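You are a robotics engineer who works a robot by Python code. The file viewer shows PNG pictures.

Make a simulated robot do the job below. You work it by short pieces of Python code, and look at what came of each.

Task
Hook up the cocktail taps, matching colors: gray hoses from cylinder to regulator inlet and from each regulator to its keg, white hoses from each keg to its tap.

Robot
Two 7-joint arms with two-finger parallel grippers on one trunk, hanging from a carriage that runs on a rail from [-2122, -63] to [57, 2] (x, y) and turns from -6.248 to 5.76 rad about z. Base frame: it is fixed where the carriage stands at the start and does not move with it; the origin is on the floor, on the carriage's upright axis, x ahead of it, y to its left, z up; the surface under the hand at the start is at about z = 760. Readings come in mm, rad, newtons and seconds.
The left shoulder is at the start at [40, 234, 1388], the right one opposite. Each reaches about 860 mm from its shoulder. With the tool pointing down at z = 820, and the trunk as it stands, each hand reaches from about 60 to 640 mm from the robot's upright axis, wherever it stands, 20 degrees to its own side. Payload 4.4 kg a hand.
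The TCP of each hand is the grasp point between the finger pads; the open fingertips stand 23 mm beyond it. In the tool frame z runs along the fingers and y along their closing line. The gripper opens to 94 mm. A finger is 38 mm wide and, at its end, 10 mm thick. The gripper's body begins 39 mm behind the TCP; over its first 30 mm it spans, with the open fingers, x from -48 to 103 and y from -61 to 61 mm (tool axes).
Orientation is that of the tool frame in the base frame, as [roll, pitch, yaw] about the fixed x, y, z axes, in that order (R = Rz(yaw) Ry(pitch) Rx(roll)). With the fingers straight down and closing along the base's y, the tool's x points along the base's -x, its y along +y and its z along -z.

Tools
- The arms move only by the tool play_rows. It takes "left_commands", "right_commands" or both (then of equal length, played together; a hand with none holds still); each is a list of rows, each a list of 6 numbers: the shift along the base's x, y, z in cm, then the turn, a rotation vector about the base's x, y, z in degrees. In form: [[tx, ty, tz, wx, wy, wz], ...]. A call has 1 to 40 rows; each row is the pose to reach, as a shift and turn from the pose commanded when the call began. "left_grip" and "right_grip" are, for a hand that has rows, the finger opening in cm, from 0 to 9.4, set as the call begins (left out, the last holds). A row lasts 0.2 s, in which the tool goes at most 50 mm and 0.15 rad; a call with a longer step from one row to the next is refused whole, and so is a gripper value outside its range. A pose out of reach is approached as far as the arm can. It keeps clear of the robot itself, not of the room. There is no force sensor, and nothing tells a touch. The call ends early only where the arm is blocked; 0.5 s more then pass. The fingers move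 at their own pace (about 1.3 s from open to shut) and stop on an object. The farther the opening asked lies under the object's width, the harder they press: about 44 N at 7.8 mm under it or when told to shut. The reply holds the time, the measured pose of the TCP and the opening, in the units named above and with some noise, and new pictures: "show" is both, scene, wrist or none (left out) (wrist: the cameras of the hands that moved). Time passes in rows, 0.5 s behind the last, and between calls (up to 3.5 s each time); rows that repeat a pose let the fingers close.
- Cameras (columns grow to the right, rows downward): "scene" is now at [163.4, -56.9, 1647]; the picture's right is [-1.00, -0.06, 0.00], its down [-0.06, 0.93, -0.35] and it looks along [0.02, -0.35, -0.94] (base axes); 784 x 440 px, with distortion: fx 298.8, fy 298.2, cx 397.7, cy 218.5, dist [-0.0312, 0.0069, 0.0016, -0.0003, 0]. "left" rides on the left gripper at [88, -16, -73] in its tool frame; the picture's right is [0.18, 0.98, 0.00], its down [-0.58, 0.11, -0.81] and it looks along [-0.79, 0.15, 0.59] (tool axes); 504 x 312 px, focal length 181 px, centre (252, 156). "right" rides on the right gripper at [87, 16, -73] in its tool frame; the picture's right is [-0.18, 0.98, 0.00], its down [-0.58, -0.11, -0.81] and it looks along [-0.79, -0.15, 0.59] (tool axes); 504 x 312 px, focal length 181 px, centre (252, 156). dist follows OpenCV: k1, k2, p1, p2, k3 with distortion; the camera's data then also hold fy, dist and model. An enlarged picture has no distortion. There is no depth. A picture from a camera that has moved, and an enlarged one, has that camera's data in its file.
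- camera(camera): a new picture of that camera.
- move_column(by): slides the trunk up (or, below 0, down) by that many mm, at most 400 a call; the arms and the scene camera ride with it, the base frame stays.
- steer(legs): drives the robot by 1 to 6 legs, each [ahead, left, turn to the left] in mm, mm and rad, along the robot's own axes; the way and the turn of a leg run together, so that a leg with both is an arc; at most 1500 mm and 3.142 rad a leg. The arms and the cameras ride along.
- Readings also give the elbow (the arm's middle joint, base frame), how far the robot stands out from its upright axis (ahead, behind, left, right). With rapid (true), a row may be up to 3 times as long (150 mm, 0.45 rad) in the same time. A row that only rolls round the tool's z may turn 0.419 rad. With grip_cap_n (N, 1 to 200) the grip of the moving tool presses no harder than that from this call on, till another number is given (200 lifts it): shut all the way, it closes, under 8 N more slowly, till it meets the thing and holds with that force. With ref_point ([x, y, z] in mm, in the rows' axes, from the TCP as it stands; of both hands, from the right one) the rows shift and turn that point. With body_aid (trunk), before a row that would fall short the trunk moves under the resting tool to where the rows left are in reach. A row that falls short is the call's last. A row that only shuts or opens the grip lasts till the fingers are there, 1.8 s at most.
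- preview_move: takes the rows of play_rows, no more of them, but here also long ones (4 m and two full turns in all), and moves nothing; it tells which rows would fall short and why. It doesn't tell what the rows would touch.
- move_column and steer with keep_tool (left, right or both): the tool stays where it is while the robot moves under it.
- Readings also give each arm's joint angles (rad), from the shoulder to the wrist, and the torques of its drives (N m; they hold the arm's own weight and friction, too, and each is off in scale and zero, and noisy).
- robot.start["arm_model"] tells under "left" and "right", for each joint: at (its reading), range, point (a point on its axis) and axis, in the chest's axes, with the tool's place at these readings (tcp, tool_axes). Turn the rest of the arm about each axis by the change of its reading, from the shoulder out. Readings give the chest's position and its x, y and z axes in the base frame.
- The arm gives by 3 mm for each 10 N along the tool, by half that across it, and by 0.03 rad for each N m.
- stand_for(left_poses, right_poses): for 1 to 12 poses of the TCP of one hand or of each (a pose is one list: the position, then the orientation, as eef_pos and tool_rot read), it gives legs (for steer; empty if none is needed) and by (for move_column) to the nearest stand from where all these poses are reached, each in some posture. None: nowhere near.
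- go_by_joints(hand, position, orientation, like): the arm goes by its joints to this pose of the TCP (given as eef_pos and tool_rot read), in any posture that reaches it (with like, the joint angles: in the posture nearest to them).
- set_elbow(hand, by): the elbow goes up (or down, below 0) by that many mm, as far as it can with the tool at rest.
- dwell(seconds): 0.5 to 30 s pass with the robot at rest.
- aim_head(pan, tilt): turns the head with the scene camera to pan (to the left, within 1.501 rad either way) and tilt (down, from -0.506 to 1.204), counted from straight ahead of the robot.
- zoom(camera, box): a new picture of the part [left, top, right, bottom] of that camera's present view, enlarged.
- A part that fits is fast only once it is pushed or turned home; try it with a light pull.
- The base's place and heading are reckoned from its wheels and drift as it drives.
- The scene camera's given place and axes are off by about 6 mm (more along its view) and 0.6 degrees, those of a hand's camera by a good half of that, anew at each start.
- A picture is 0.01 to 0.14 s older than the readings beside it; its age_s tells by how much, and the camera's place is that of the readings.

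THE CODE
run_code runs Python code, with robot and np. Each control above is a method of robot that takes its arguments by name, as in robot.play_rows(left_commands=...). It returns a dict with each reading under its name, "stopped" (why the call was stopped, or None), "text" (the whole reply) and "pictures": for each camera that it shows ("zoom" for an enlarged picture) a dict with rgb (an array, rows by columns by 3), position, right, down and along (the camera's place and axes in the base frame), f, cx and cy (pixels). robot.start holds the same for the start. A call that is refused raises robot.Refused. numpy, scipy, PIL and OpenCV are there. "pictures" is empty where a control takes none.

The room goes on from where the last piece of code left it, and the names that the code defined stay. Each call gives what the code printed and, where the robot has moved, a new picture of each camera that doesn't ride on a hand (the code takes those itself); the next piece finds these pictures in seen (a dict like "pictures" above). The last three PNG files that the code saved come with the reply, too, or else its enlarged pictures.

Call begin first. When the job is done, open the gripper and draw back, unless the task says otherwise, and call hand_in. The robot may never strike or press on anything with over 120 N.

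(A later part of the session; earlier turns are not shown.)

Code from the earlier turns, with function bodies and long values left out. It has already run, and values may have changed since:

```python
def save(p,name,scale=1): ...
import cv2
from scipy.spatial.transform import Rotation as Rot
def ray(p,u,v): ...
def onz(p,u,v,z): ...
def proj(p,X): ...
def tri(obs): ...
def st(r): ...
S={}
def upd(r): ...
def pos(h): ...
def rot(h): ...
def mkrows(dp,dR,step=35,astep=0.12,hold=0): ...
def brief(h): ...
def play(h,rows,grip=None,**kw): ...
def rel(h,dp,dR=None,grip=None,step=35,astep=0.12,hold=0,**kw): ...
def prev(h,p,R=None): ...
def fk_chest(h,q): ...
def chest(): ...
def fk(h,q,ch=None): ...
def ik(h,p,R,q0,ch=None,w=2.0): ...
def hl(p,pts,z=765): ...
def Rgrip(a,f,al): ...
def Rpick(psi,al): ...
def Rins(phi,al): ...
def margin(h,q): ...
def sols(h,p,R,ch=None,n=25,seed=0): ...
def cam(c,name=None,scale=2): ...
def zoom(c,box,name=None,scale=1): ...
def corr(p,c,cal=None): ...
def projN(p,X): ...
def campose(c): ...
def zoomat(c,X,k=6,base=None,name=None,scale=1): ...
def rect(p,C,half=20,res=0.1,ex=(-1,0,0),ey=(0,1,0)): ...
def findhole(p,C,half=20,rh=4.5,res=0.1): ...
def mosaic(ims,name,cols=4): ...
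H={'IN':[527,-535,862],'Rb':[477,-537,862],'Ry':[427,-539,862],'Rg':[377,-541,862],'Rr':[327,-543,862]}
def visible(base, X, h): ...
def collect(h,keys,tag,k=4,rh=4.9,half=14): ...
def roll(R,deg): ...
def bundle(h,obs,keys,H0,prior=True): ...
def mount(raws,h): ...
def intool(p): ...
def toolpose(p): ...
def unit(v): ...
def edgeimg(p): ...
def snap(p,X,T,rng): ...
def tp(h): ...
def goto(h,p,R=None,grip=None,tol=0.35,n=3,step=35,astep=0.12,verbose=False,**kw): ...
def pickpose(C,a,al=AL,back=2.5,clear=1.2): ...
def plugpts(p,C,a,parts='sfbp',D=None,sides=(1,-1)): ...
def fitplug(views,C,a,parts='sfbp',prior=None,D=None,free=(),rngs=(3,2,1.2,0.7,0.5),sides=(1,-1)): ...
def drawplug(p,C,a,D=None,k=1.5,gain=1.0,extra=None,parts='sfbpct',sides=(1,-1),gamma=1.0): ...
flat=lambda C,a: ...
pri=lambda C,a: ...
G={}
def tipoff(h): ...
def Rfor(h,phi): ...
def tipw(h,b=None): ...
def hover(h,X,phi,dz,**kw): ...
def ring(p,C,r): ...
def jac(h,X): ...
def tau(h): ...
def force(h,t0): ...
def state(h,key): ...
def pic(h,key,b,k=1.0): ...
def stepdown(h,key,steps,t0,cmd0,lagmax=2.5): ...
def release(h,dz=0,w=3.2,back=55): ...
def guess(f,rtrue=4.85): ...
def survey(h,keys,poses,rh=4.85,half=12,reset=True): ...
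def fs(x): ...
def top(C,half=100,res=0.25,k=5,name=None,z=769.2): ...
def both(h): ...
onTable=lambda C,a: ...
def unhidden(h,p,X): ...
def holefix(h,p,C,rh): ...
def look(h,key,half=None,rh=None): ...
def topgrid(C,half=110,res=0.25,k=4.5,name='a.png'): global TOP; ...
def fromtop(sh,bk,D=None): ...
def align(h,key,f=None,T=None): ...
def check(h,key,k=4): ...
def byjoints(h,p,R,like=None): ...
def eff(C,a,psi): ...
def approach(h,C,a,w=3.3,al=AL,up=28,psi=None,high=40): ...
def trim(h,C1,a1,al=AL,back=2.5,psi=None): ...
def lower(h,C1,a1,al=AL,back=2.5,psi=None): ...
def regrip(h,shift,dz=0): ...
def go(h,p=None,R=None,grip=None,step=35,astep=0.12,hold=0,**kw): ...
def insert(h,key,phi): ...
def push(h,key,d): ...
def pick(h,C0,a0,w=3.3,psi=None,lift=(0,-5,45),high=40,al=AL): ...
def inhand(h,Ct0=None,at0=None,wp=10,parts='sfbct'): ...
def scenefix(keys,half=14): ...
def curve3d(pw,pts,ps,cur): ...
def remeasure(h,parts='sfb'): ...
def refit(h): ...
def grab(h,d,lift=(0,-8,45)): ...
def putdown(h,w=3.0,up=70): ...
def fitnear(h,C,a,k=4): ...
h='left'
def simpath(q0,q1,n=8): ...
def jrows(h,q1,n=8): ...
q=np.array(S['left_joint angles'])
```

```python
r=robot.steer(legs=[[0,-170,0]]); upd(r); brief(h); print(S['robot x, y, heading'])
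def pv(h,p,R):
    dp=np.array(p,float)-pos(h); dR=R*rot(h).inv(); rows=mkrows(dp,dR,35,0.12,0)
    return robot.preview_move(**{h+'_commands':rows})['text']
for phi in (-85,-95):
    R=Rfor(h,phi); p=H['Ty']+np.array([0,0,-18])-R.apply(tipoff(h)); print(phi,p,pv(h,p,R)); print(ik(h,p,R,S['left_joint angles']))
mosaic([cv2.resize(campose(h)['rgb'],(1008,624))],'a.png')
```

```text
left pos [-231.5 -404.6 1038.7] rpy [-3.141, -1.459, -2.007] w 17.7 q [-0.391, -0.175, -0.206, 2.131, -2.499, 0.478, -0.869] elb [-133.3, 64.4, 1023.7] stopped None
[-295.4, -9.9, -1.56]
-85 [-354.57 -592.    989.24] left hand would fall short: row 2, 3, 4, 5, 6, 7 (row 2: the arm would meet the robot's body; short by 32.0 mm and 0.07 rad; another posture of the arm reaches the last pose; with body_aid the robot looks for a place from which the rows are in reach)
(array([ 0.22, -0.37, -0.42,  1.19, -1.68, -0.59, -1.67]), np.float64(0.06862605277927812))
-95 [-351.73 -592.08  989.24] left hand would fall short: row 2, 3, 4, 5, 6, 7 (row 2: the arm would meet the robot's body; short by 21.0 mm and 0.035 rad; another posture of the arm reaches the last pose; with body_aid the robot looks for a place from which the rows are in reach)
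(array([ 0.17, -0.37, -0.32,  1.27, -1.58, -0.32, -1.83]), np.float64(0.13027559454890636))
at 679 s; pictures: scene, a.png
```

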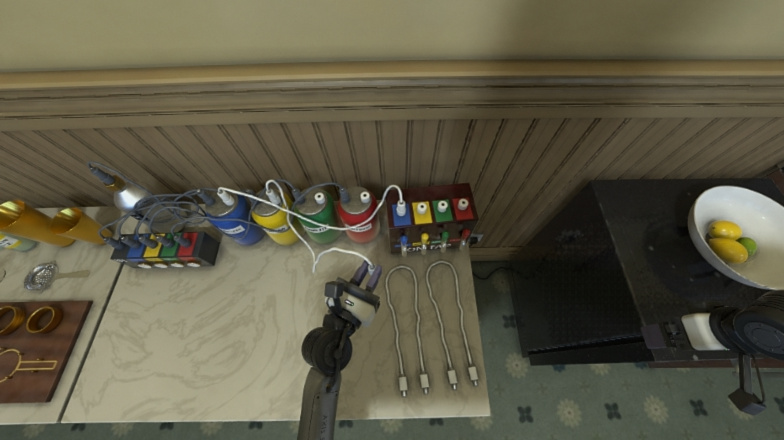

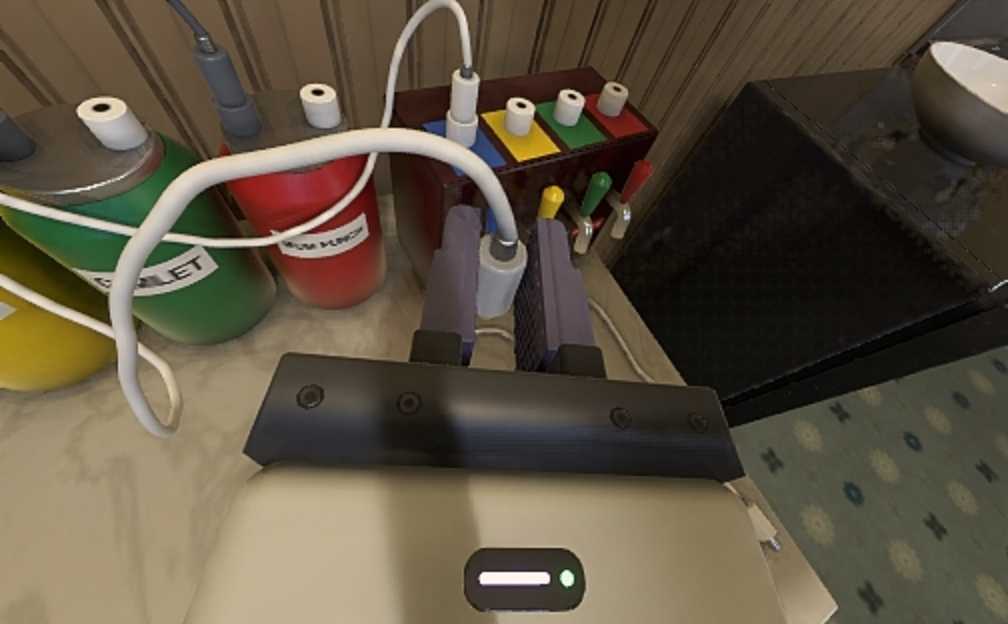

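```python
q0=np.array(S['left_joint angles'])
p=np.array([-200,-420,1040.]); R=Rins(-100,6)
q1,e=ik(h,p,R,[0.45,0.6,-1.37,2.1,-0.9,-1.1,-1.5]); print(q1,e); simpath(q0,q1)
try:
    byjoints(h,p,R,like=q1)
except robot.Refused as ex: print('refused',ex)
```

```text
[ 0.43  0.65 -1.38  2.12 -0.93 -1.2  -1.59] 0.0028466517366391403
0.0 [-232. -405. 1039.] z [-0.42 -0.9  -0.11] x [-0.05 -0.1   0.99]
0.12 [-261. -418. 1102.] z [-0.46 -0.87  0.15] x [0.07 0.14 0.99]
0.25 [-281. -416. 1148.] z [-0.47 -0.82  0.34] x [0.2  0.28 0.94]
0.38 [-292. -411. 1172.] z [-0.44 -0.78  0.44] x [0.3  0.34 0.89]
0.5 [-295. -408. 1176.] z [-0.41 -0.79  0.46] x [0.36 0.33 0.87]
0.62 [-291. -410. 1161.] z [-0.39 -0.83  0.4 ] x [0.36 0.27 0.89]
0.75 [-276. -414. 1129.] z [-0.36 -0.89  0.28] x [0.29 0.17 0.94]
0.88 [-247. -419. 1087.] z [-0.3  -0.95  0.1 ] x [0.16 0.05 0.99]
1.0 [-200. -420. 1040.] z [-0.17 -0.98 -0.1 ] x [-0.02 -0.1   0.99]
like [ 0.43  0.65 -1.38  2.12 -0.93 -1.2  -1.59] 0.0
refused it found no way there; nothing moved
at 679 s; pictures: scene
```

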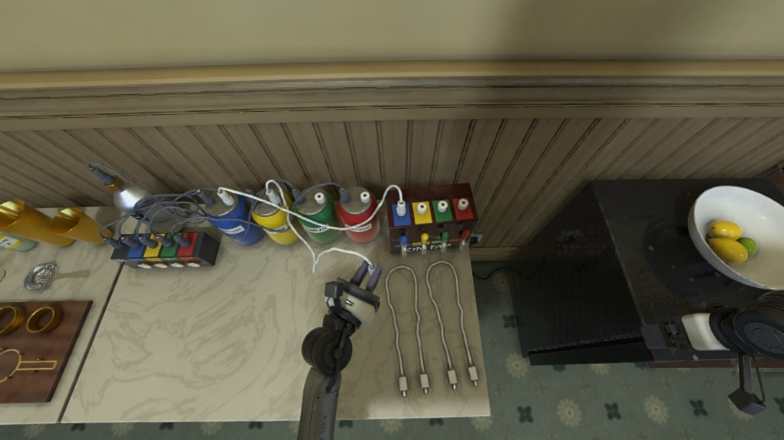

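```python
q0=np.array(S['left_joint angles'])
qa=q0.copy(); qa[5]=-0.85; qa[4]=-2.0; qa[6]=-1.2; qa[3]=1.9
simpath(q0,qa,6); print()
qb=np.array([0.1,0.25,-0.8,2.0,-1.2,-1.1,-1.5]); simpath(qa,qb,6); print()
simpath(qb,q1,6)
```

```text
0.0 [-232. -405. 1039.] z [-0.42 -0.9  -0.11] x [-0.05 -0.1   0.99]
0.17 [-213. -415. 1047.] z [-0.29 -0.96  0.01] x [0.03 0.   1.  ]
0.33 [-189. -420. 1050.] z [-0.12 -0.99  0.1 ] x [0.08 0.1  0.99]
0.5 [-161. -419. 1047.] z [ 0.07 -0.98  0.16] x [0.1  0.17 0.98]
0.67 [-131. -412. 1038.] z [ 0.27 -0.95  0.18] x [0.11 0.22 0.97]
0.83 [-102. -399. 1023.] z [ 0.47 -0.87  0.17] x [0.1  0.24 0.96]
1.0 [ -76. -378. 1004.] z [ 0.65 -0.75  0.12] x [0.09 0.24 0.97]

0.0 [ -76. -378. 1004.] z [ 0.65 -0.75  0.12] x [0.09 0.24 0.97]
0.17 [ -95. -406. 1027.] z [ 0.6  -0.79  0.13] x [0.17 0.29 0.94]
0.33 [-115. -429. 1048.] z [ 0.55 -0.83  0.13] x [0.24 0.31 0.92]
0.5 [-137. -446. 1065.] z [ 0.48 -0.87  0.12] x [0.3  0.29 0.91]
0.67 [-157. -460. 1077.] z [ 0.4  -0.91  0.11] x [0.35 0.26 0.9 ]
0.83 [-177. -469. 1085.] z [ 0.31 -0.95  0.08] x [0.37 0.2  0.91]
1.0 [-193. -474. 1087.] z [ 0.22 -0.98  0.04] x [0.37 0.12 0.92]

0.0 [-193. -474. 1087.] z [ 0.22 -0.98  0.04] x [0.37 0.12 0.92]
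0.17 [-207. -468. 1089.] z [ 0.13 -0.99  0.05] x [0.33 0.09 0.94]
0.33 [-215. -460. 1085.] z [ 0.05 -1.    0.04] x [0.28 0.05 0.96]
0.5 [-220. -451. 1078.] z [-0.02 -1.    0.02] x [0.22 0.02 0.98]
0.67 [-218. -441. 1067.] z [-0.09 -1.   -0.01] x [ 0.15 -0.02  0.99]
0.83 [-212. -431. 1055.] z [-0.14 -0.99 -0.05] x [ 0.07 -0.06  1.  ]
1.0 [-200. -420. 1040.] z [-0.17 -0.98 -0.1 ] x [-0.02 -0.1   0.99]
at 679 s; pictures: none, as the robot has not moved
```

```python
jrows(h,qa,14)
```

```text
every row is in reach
left pos [-178.3 -418.9 1048.8] rpy [0.581, -1.419, 0.939] w 17.7 q [-0.396, -0.18, -0.201, 2.042, -2.393, -0.04, -0.911] elb [-134.3, 66.3, 1022.7] stopped None
at 681 s; pictures: scene
```

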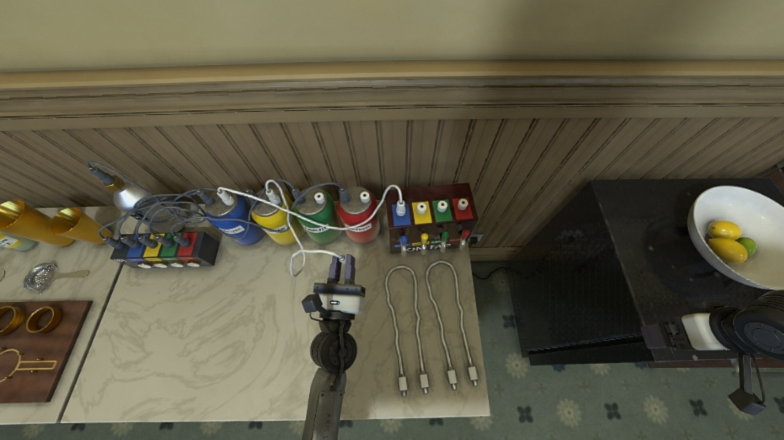

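```python
q=np.array(S['left_joint angles']); q[5]=-0.6
jrows(h,q,7); print({k:S[k] for k in S if 'left hand' in k})
```

```text
every row is in reach
left pos [-105.4 -393.9 1091.6] rpy [0.463, -1.107, 1.517] w 17.7 q [-0.382, -0.145, -0.225, 2.033, -2.347, -0.634, -0.946] elb [-124.5, 62.1, 1018.5] stopped None
{'left hand out of reach, approached as far as the arm can': "row 6 (row 6: the arm would meet the robot's body; short by 6.0 mm and 0.035 rad)"}
at 683 s; pictures: scene
```

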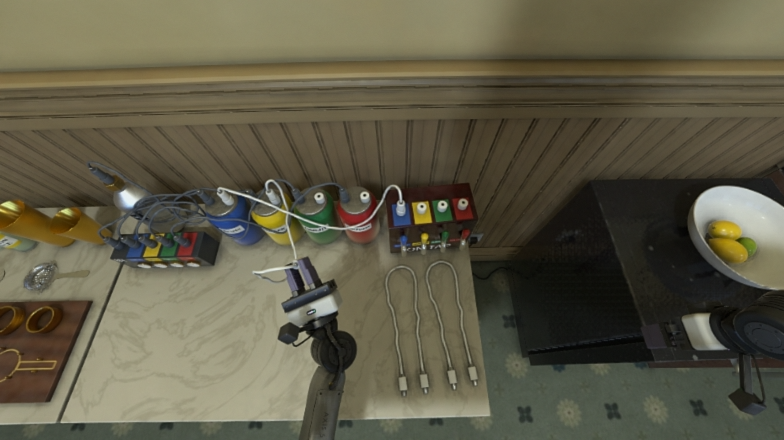

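```python
q0=np.array(S['left_joint angles']); qb=np.array([-0.15,0.2,-0.55,2.05,-1.5,-1.0,-1.4]); simpath(q0,qb,5)
jrows(h,qb,12)
```

```text
0.0 [-105. -394. 1091.] z [ 0.4  -0.82  0.4 ] x [0.03 0.45 0.89]
0.2 [-106. -402. 1098.] z [ 0.42 -0.82  0.39] x [0.08 0.47 0.88]
0.4 [-107. -410. 1100.] z [ 0.44 -0.82  0.36] x [0.14 0.46 0.88]
0.6 [-108. -418. 1097.] z [ 0.44 -0.84  0.31] x [0.2  0.43 0.88]
0.8 [-111. -426. 1089.] z [ 0.43 -0.87  0.24] x [0.24 0.36 0.9 ]
1.0 [-114. -433. 1077.] z [ 0.41 -0.9   0.15] x [0.27 0.28 0.92]
every row is in reach
left pos [-113.6 -432.7 1078.4] rpy [1.182, -1.177, 0.791] w 17.7 q [-0.309, -0.185, -0.229, 2.058, -1.744, -0.529, -1.375] elb [-138.4, 33.9, 1014.0] stopped None
at 686 s; pictures: scene
```

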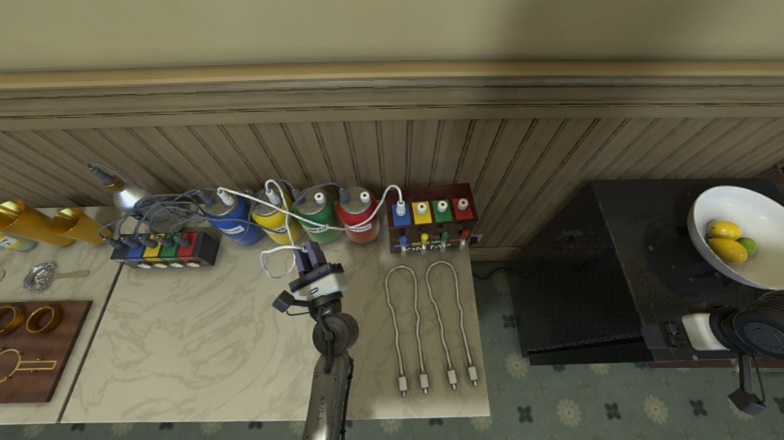

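```python
r=robot.set_elbow(hand='left',by=-60); upd(r); brief(h); print(r['text'][:200])
r=robot.set_elbow(hand='left',by=100); upd(r); brief(h); print(r['text'][:200])
```

```text
left pos [-114.  -432.4 1078.4] rpy [1.182, -1.175, 0.789] w 17.7 q [-0.283, -0.089, -0.302, 2.058, -1.667, -0.642, -1.403] elb [-104.2, 29.9, 1008.7] stopped None
time: 687.3
left_eef_pos: [-114.0, -432.4, 1078.4]
left_tool_rot: [1.182, -1.175, 0.789]
left_grip_width: 17.7
left_joint angles: [-0.283, -0.089, -0.302, 2.058, -1.667, -0.642, -1.403]
left_joint tor
left pos [-112.6 -432.8 1078.1] rpy [1.194, -1.182, 0.778] w 17.7 q [0.557, 0.632, -1.468, 2.058, -1.079, -1.841, -1.171] elb [138.5, -217.1, 1105.8] stopped None
time: 689.7
left_eef_pos: [-112.6, -432.8, 1078.1]
left_tool_rot: [1.194, -1.182, 0.778]
left_grip_width: 17.7
left_joint angles: [0.557, 0.632, -1.468, 2.058, -1.079, -1.841, -1.171]
left_joint torqu
at 690 s; pictures: scene
```

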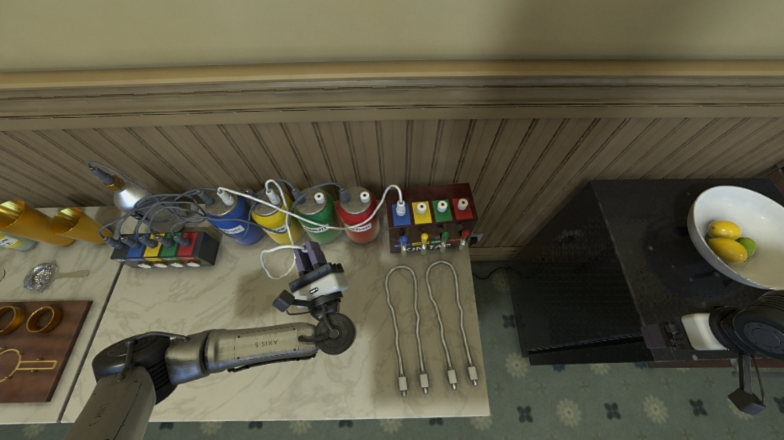

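```python
hover(h,H['Ty']+np.array([40,160,0]),-90,60); brief(h)
hover(h,H['Ty']+np.array([0,100,0]),-90,50); brief(h)
remeasure(h)
mosaic([cv2.resize(campose(h)['rgb'],(1008,624))],'a.png')
```

```text
left pos [-314.  -430.9 1064.7] rpy [-3.134, -1.478, -1.583] w 17.7 q [0.571, 0.274, -1.491, 1.944, -0.881, -1.559, -1.696] elb [12.8, -246.4, 1066.1] stopped None
left pos [-353.4 -492.7 1059.3] rpy [3.123, -1.47, -1.548] w 17.7 q [0.646, 0.155, -1.442, 1.717, -0.799, -1.466, -1.651] elb [-30.1, -274.9, 1078.8] stopped None
in hand [-23.07   0.52  18.85] [-0.99  0.    0.1 ] pitch 5.8 fit 0.086
G [-22.86   0.46  18.65] [-0.99  0.    0.1 ]
at 693 s; pictures: scene, a.png
```

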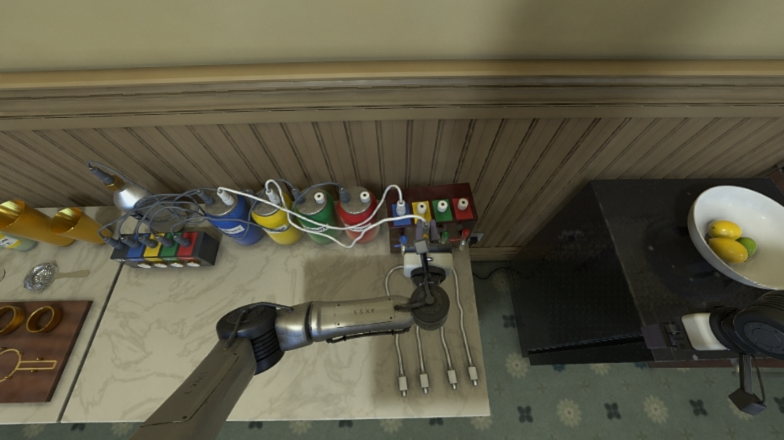

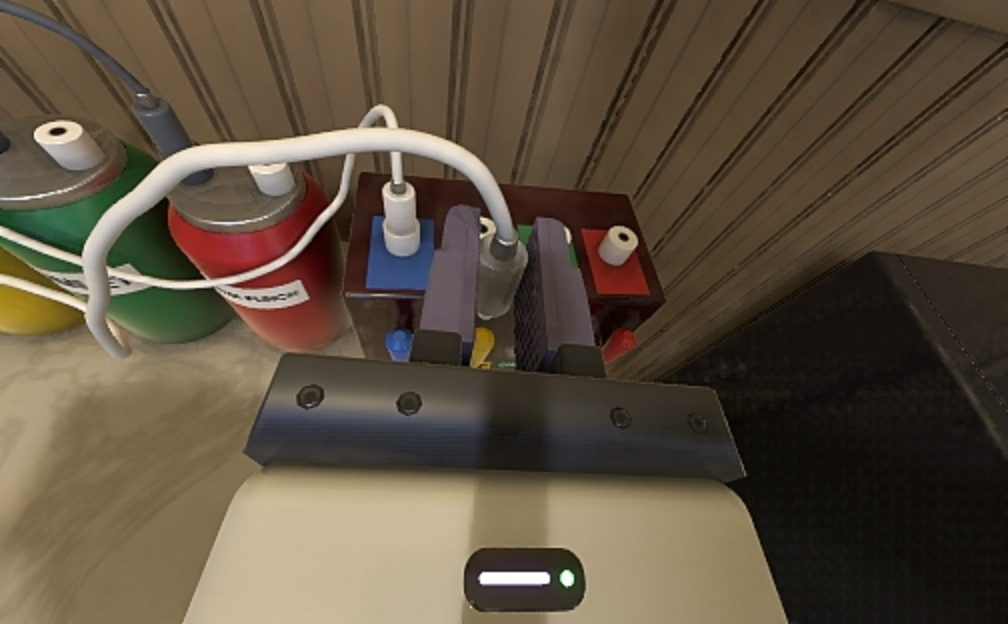

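```python
hover(h,H['Ty']+np.array([0,30,0]),-90,32,step=20,hold=1); brief(h)
b=campose(h); im0=cv2.resize(b['rgb'],(1008,624))
hover(h,H['Ty'],-90,22,step=15,hold=1); f,T,im=look(h,'Ty')
mosaic([im0],'b.png'); mosaic([im],'a.png')
```

```text
left pos [-353.2 -563.5 1041.5] rpy [3.123, -1.47, -1.548] w 17.7 q [0.709, 0.115, -1.396, 1.485, -0.761, -1.299, -1.559] elb [-45.1, -294.5, 1091.3] stopped None
hole [-353.65 -608.34  968.55] n 64 score 0.55 fit 0.093 d [ -1.53  -2.51 -21.03] axis [  -0.4    0.  -100. ]
at 695 s; pictures: scene, b.png, a.png
```

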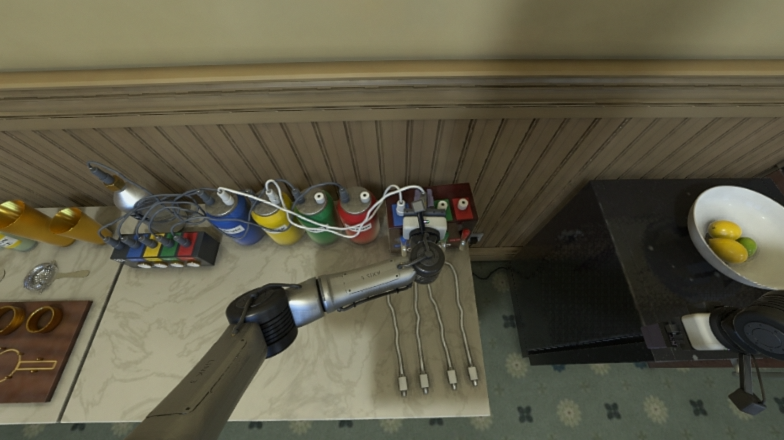

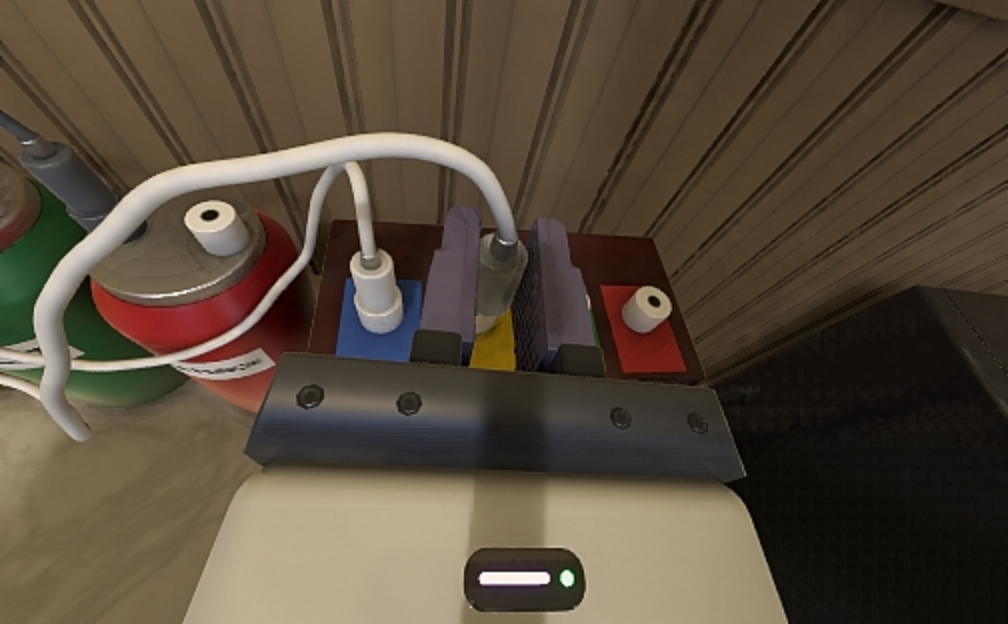

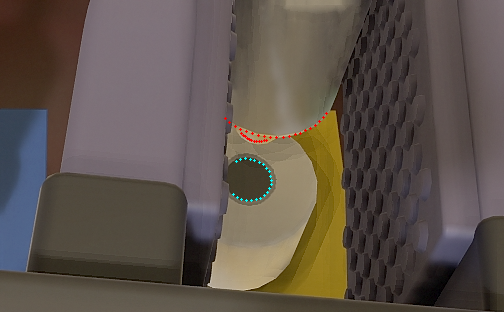

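```python
ok,c=insert(h,'Ty',-90); print(ok,c)
```

```text
refit: tip moved [-0.07  0.03 -0.1 ] fit 0.055
hole [-354.59 -608.36  969.22] n 60 score 0.55 fit 0.1 d [ -0.83  -1.6  -19.34] axis [   0.1    0.2 -100. ]
hole [-354.71 -609.04  969.44] n 37 score 0.57 fit 0.036 d [  0.4    0.04 -10.94] axis [  -0.     0.3 -100. ]
hole [-354.74 -607.97  968.2 ] n 34 score 0.57 fit 0.037 d [ 0.13  0.38 -4.08] axis [   0.     0.4 -100. ]
  cmd -5.0 tip-hole [-0.64 -0.23 -3.58] lag 1.4 F [-0.2  -2.28 -5.18]
  cmd -11.0 tip-hole [-0.61 -0.29 -7.96] lag 3.0 F [-0.55 -4.63 -9.41]
  cmd -19.5 tip-hole [ -0.32   0.38 -12.84] lag 6.7 F [ -3.41  -5.76 -16.59]
  cmd -22.5 tip-hole [ -0.65   0.55 -12.99] lag 9.5 F [ -3.22  -7.63 -23.57]
  cmd -11.1 tip-hole [ -0.28   0.76 -12.25] lag -1.1 F [ 0.63 -4.47  2.97]
  cmd -19.1 tip-hole [ -0.58   0.56 -12.92] lag 6.2 F [ -1.75  -6.1  -11.33]
  cmd -13.3 tip-hole [ -0.24   0.46 -12.54] lag 0.8 F [-0.29 -4.5  -0.12]
seat -12.9 holds
True -13.312680196333154
at 706 s; pictures: scene, a.png
```

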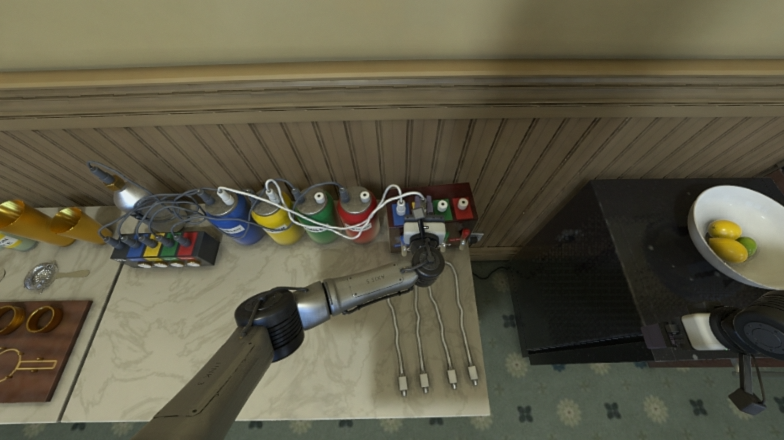

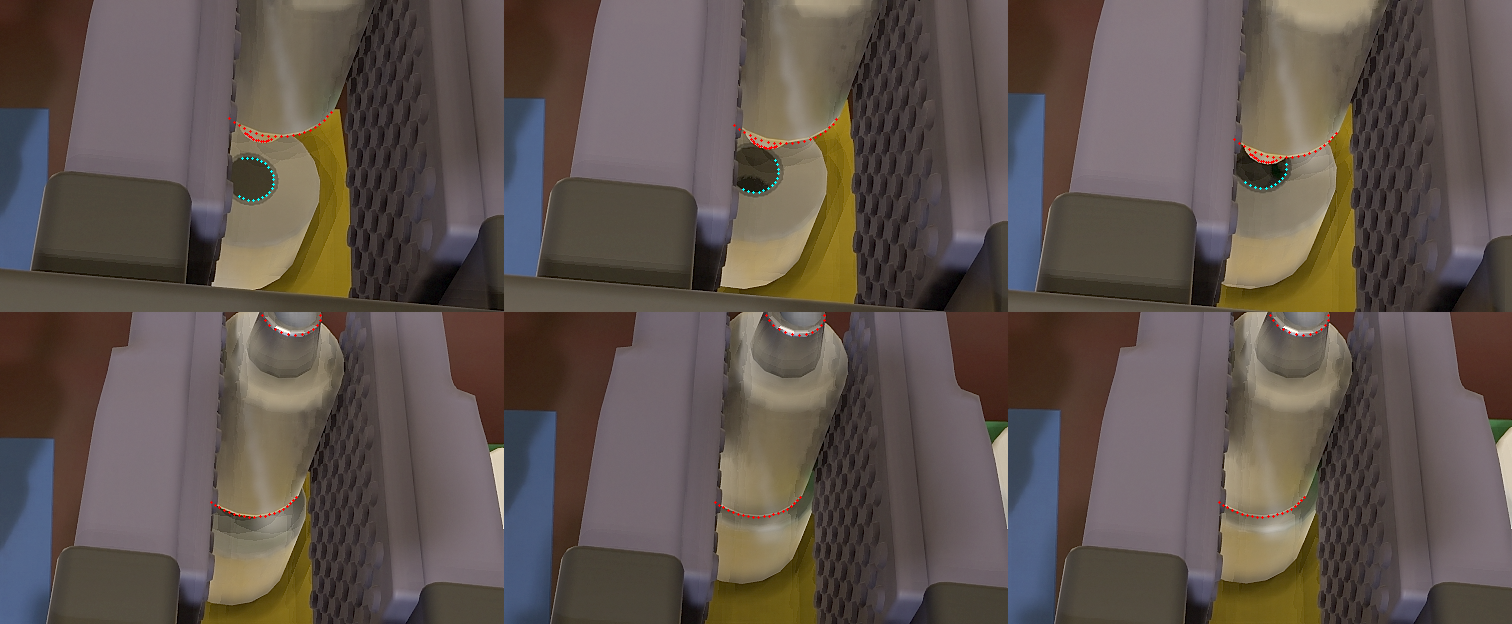

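```python
release(h,w=3.0); brief(h)
b=campose(h); im=zoomat(h,(H['Ty']+np.array(H['Tb']))/2+np.array([0,0,10]),3.5,b)['rgb']
mosaic([cv2.resize(im,(1008,624))],'a.png'); mosaic([cv2.resize(b['rgb'],(1008,624))],'b.png')
```

```text
left pos [-352.5 -539.7 1003.3] rpy [-3.103, -1.469, -1.613] w 30.4 q [0.648, 0.115, -1.435, 1.45, -0.834, -1.3, -1.494] elb [-47.1, -275.5, 1078.5] stopped None
at 708 s; pictures: scene, a.png, b.png
```

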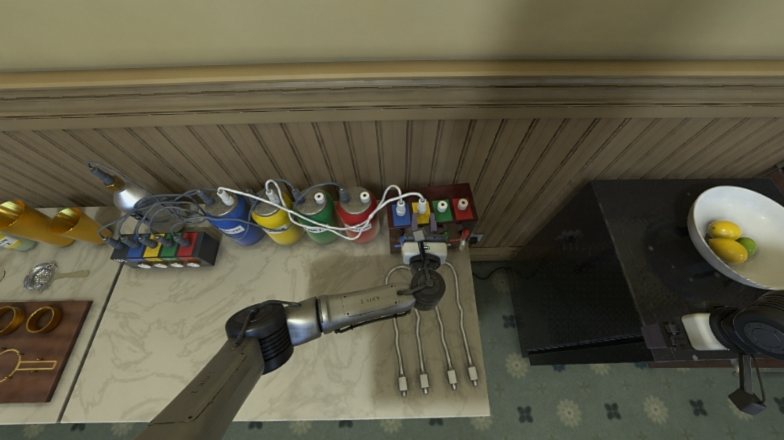

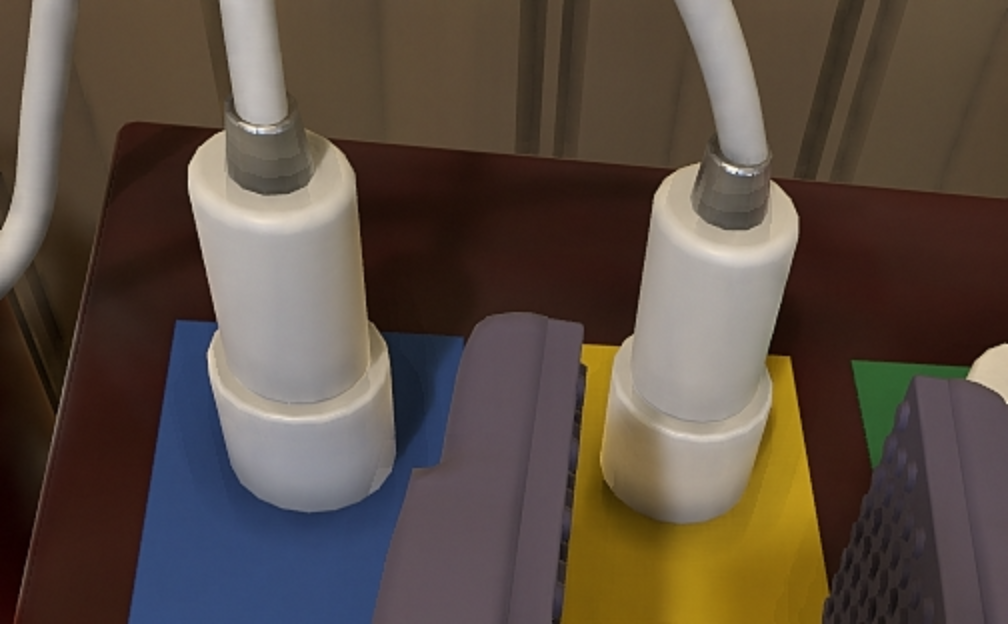

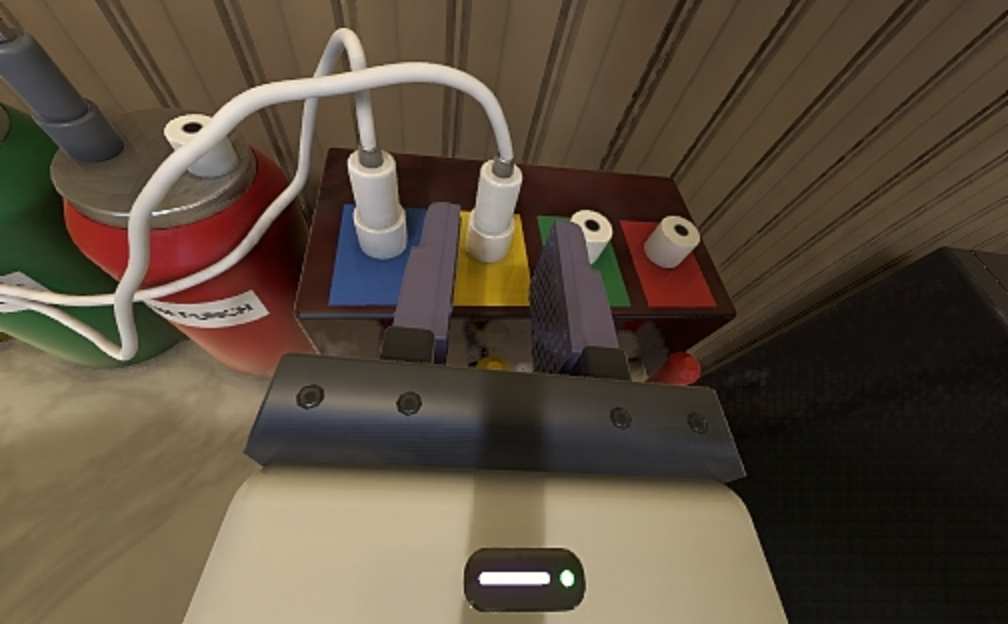

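```python
rel(h,[0,70,30],step=25); 
go(h,[-170,-440,1040],Rins(-90,10),grip=3.1); brief(h)
b=campose(h); mosaic([cv2.resize(b['rgb'],(1008,624))],'b.png')
z1=zoomat(h,[-160,-620,985],1.8,b); mosaic([cv2.resize(z1['rgb'],(1008,624))],'a.png')
z2=zoomat('scene',[-200,-600,950],4); mosaic([z2['rgb']],'c.png')
```

```text
left pos [-170.2 -435.5 1041. ] rpy [-3.131, -1.397, -1.584] w 30.4 q [0.543, 0.663, -1.454, 2.121, -0.787, -1.41, -1.557] elb [146.2, -209.5, 1109.0] stopped None
at 711 s; pictures: scene, b.png, a.png, c.png
```

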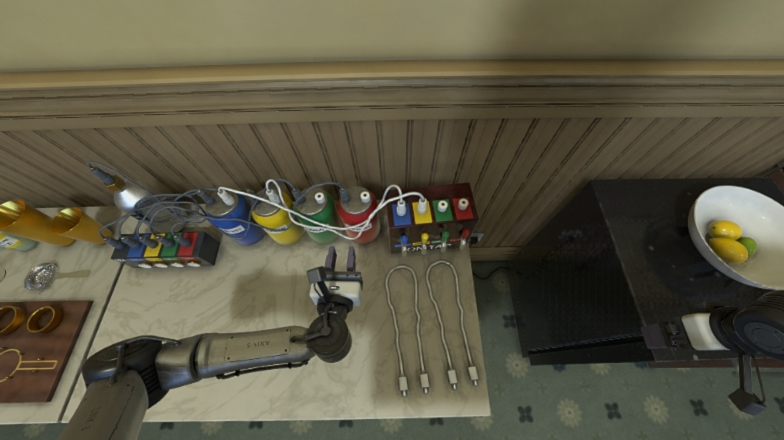

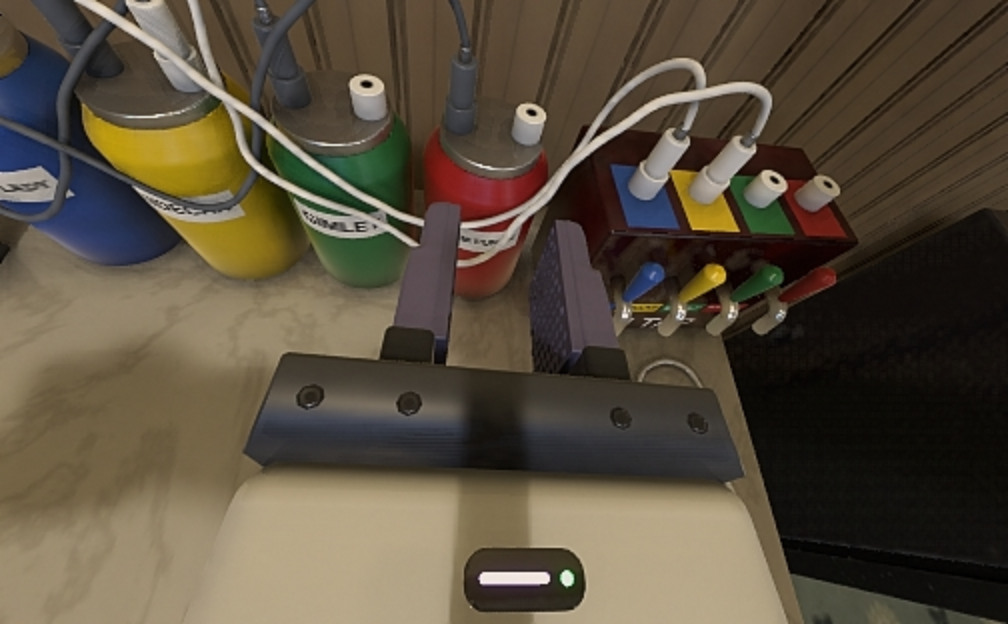

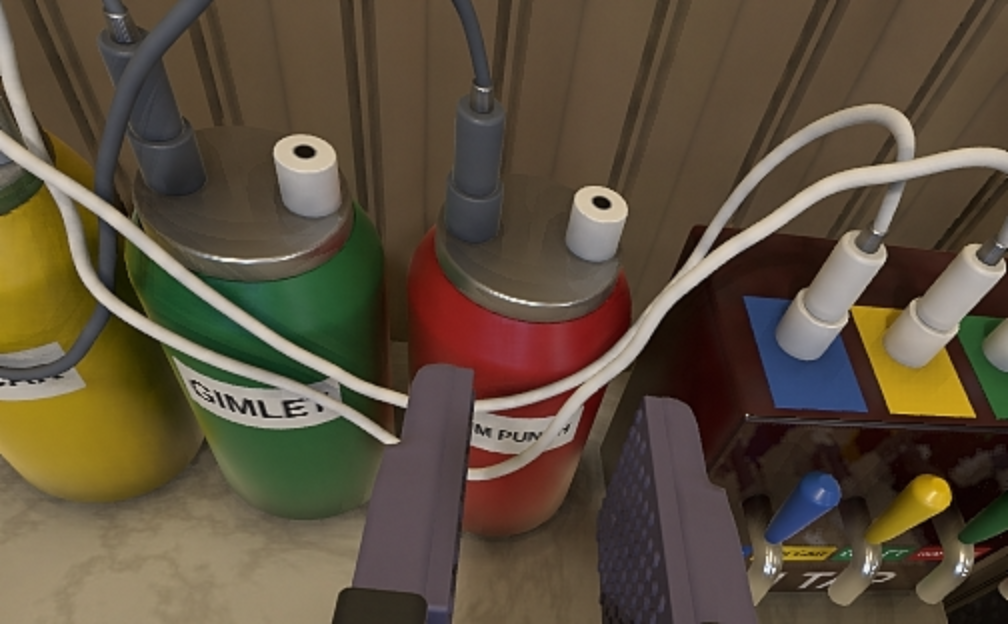

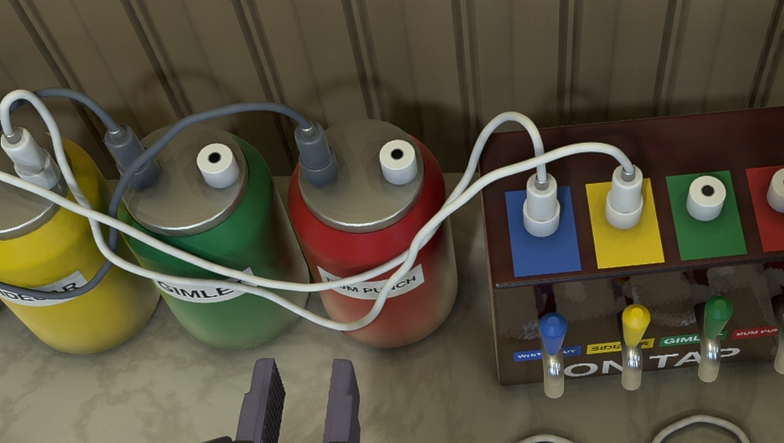

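```python
s=z1['rgb'].shape[1]/1008
print('W2'); curve3d(z1,np.array([(490,472),(545,440),(590,385),(640,330),(700,270),(760,225),(830,182),(900,168)])*s,z2,[(335,325),(360,324),(380,305),(405,265),(425,232),(455,203),(490,175),(540,160),(590,147),(620,155)])
print('W1'); curve3d(z1,np.array([(490,405),(550,388),(600,365),(710,240),(770,160)])*s,z2,[(300,288),(350,282),(400,260),(430,228),(465,180),(485,135),(505,117)])
print('W2 left'); curve3d(z1,np.array([(80,260),(130,315),(220,360),(300,385),(380,435)])*s,z2,[(80,200),(100,245),(130,265),(180,280),(240,285),(290,305),(335,325)])
print('W1 left'); curve3d(z1,np.array([(60,180),(140,250),(220,305),(300,355),(380,395)])*s,z2,[(30,185),(90,213),(150,240),(210,268),(270,283),(300,288)])
topgrid([-400,-190],half=130,res=0.28,name='b.png')
```

```text
W2
   [ -245.93 -1649.04  -750.7 ] [0.03 0.03]
   [ -296.77 -1107.93   183.61] [0.11 0.11]
   [-205.14 -568.06  937.94] [0.04 0.04]
   [-189.68 -482.88 1050.04] [0.01 0.01]
   [-228.03 -566.89 1002.24] [0. 0.]
   [-247.16 -582.97 1011.23] [0.02 0.02]
   [-224.77 -510.98 1070.76] [0.03 0.03]
   [-216.21 -476.99 1094.16] [0.03 0.03]
W1
   [-165.55 -575.89  906.29] [0.12 0.12]
   [-191.76 -584.31  914.17] [0.06 0.06]
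   [-206.64 -572.91  946.34] [1.17 1.17]
   [-251.63 -633.49  966.84] [0.02 0.02]
   [-206.59 -501.07 1078.03] [0.01 0.01]
W2 left
   [  27.95 -630.88  900.04] [0.01 0.01]
   [ -17.77 -579.62  925.36] [0.02 0.02]
   [ -50.89 -572.97  913.98] [0.08 0.08]
   [ -80.68 -576.13  901.16] [0.05 0.05]
   [-114.3  -575.11  873.08] [0.08 0.08]
W1 left
   [ -10.24 -590.12  974.2 ] [0.07 0.07]
   [ -25.52 -592.36  947.48] [0.09 0.09]
   [ -53.52 -583.47  934.58] [0.02 0.02]
   [ -83.77 -576.09  920.73] [0.1 0.1]
   [-115.93 -575.39  903.  ] [0.06 0.06]
at 711 s; pictures: b.png
```

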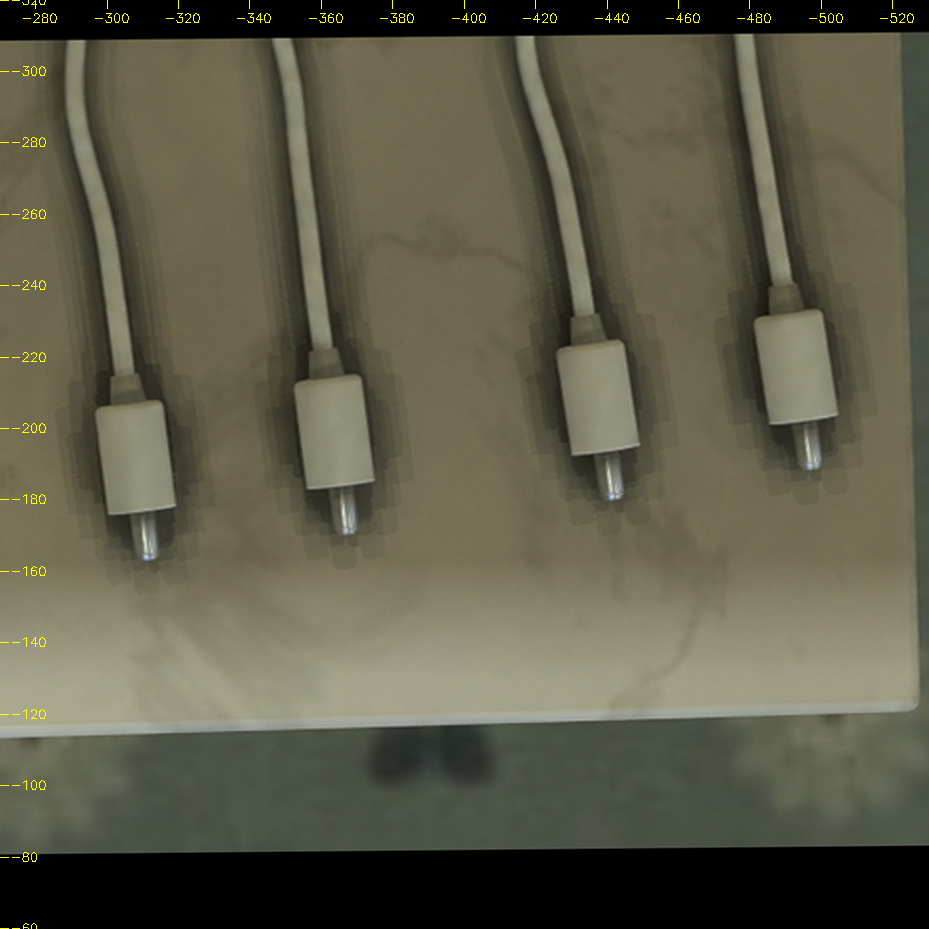

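```python
C0,a0=fromtop((142,511),(125,376))
psi=np.degrees(np.arctan2(a0[1],a0[0])); print(psi)
go(h,[-230,-330,1000],Rins(-85,50)); 
go(h,[C0[0],C0[1]-20,910],Rpick(psi,6),grip=3.1); brief(h)
pick(h,C0,a0,w=3.1,lift=(0,-5,45)); print(G)
```

```text
top [-309.76 -176.92  769.2 ] -> [-309.59 -177.05  769.2 ] [-0.12  0.99 -0.  ] 0.1
97.12558843242016
left pos [-310.2 -197.1  908.6] rpy [-3.137, 0.105, -1.442] w 30.4 q [0.161, 0.232, -1.222, 2.023, 0.347, -1.873, -1.702] elb [-2.7, -113.5, 1012.9] stopped None
seen [-308.66 -177.78  770.01] [-0.13  0.99 -0.01] 0.032 guess off [ 0.93 -0.73  0.81]
low [-309.09 -178.79  768.62] [-0.13  0.99  0.  ] 0.013 in tool [-22.22   0.82  17.77] z 784.1
  trim [-0.31  0.07  1.  ]
w 17.7
in hand [-22.99   0.68  19.15] [-1.    0.    0.09] pitch 5.3 fit 0.036
in hand [-22.74   0.61  19.06] [-0.99  0.    0.1 ] pitch 6.0 fit 0.034
{'left': (array([-22.81,   0.63,  19.08]), array([-0.99,  0.  ,  0.1 ]))}
at 721 s; pictures: scene, a.png
```

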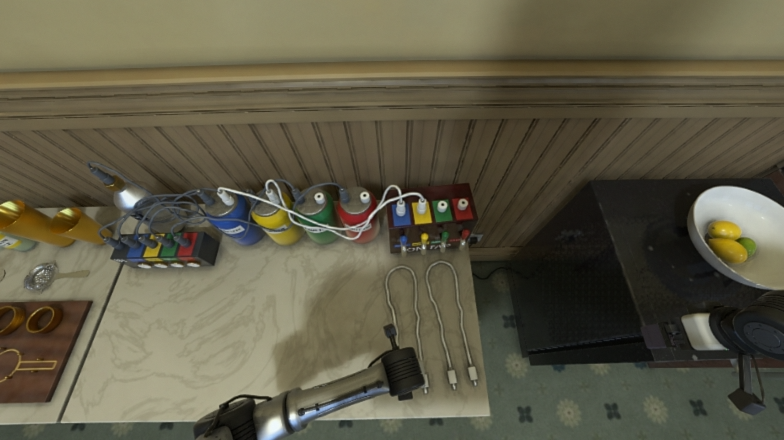

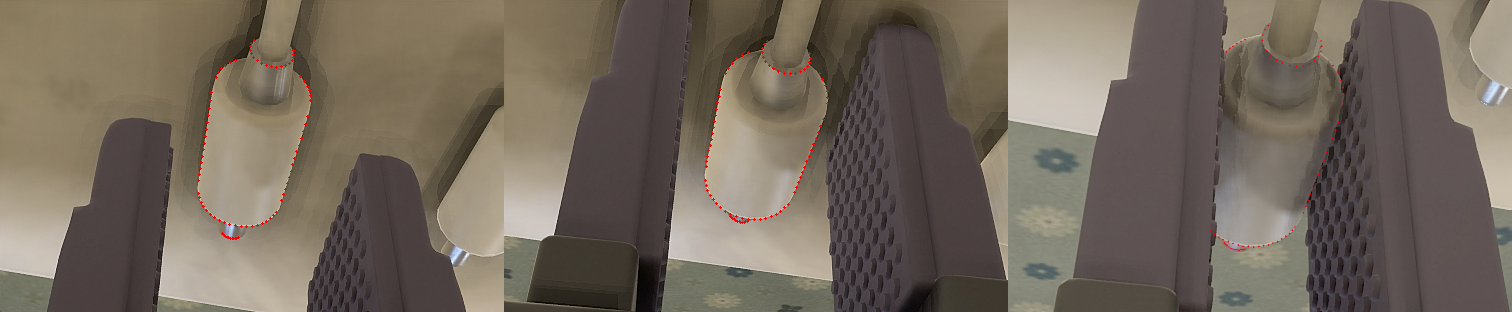

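```python
go(h,[-130,-230,880],None,step=25); brief(h)
z=zoomat('scene',[-220,-350,780],2.6); mosaic([z['rgb']],'a.png')
go(h,[-40,-300,970],Rins(-90,60),step=25); brief(h)
z=zoomat('scene',[-220,-350,780],2.6); mosaic([z['rgb']],'b.png')
```

```text
left pos [-128.7 -227.8  881. ] rpy [3.138, 0.104, -1.44] w 17.7 q [0.126, 0.71, -1.072, 2.138, 0.532, -1.574, -1.873] elb [162.8, -97.0, 1077.5] stopped None
left pos [ -42.2 -298.9  969.4] rpy [3.141, -0.526, -1.574] w 17.7 q [0.108, 1.045, -1.026, 2.396, 0.066, -1.295, -1.862] elb [250.7, -80.8, 1163.5] stopped None
at 726 s; pictures: scene, a.png, b.png
```

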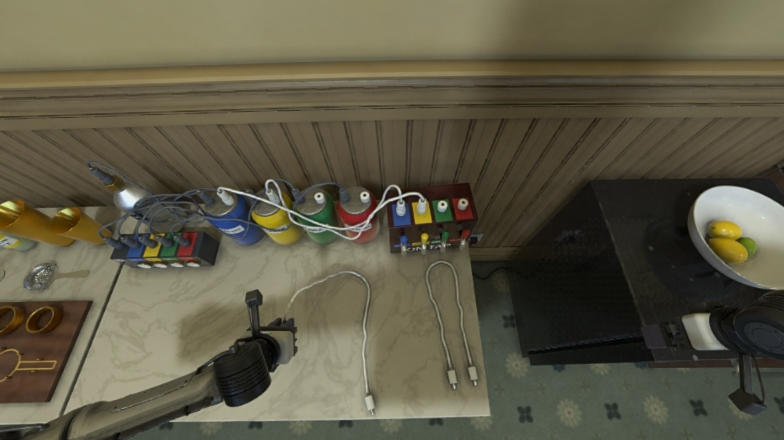

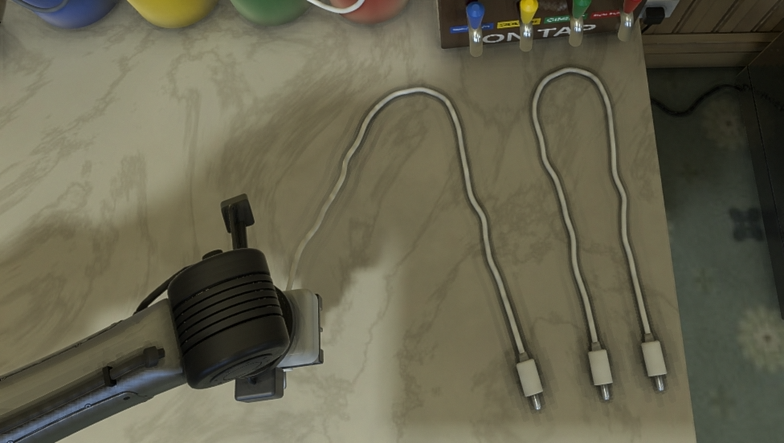

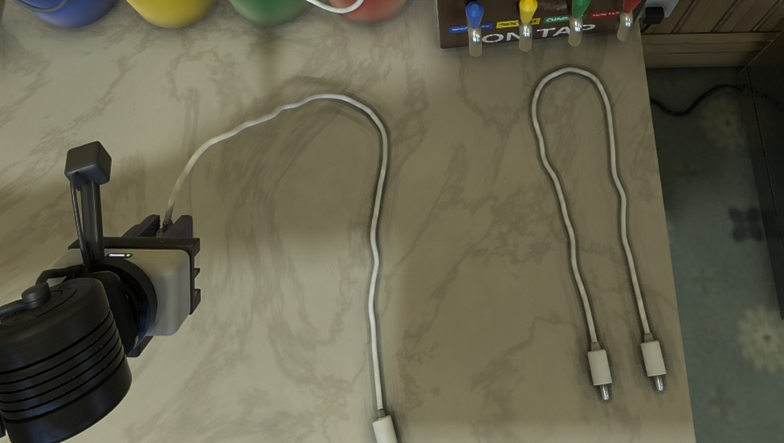

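```python
go(h,[-50,-400,1020],Rins(-90,40),step=25); brief(h)
z=zoomat('scene',[-180,-350,780],2.4); mosaic([z['rgb']],'a.png')
hover(h,H['Wg']+np.array([0,150,0]),-95,30,step=25); brief(h)
remeasure(h)
mosaic([cv2.resize(campose(h)['rgb'],(1008,624))],'b.png')
```

```text
left pos [ -49.1 -402.8 1018.7] rpy [-3.14, -0.869, -1.567] w 17.7 q [0.222, 0.958, -0.942, 2.313, -0.112, -1.22, -1.883] elb [233.5, -115.8, 1148.6] stopped None
left pos [ -79.8 -471.4 1038.2] rpy [3.102, -1.468, -1.622] w 17.7 q [0.155, 0.785, -0.88, 2.063, -0.885, -0.853, -1.581] elb [186.4, -109.0, 1098.2] stopped None
in hand [-21.57   0.4   18.11] [-0.99  0.01  0.1 ] pitch 5.9 fit 0.04
G [-22.28   0.53  18.67] [-0.99  0.    0.1 ]
at 730 s; pictures: scene, a.png, b.png
```

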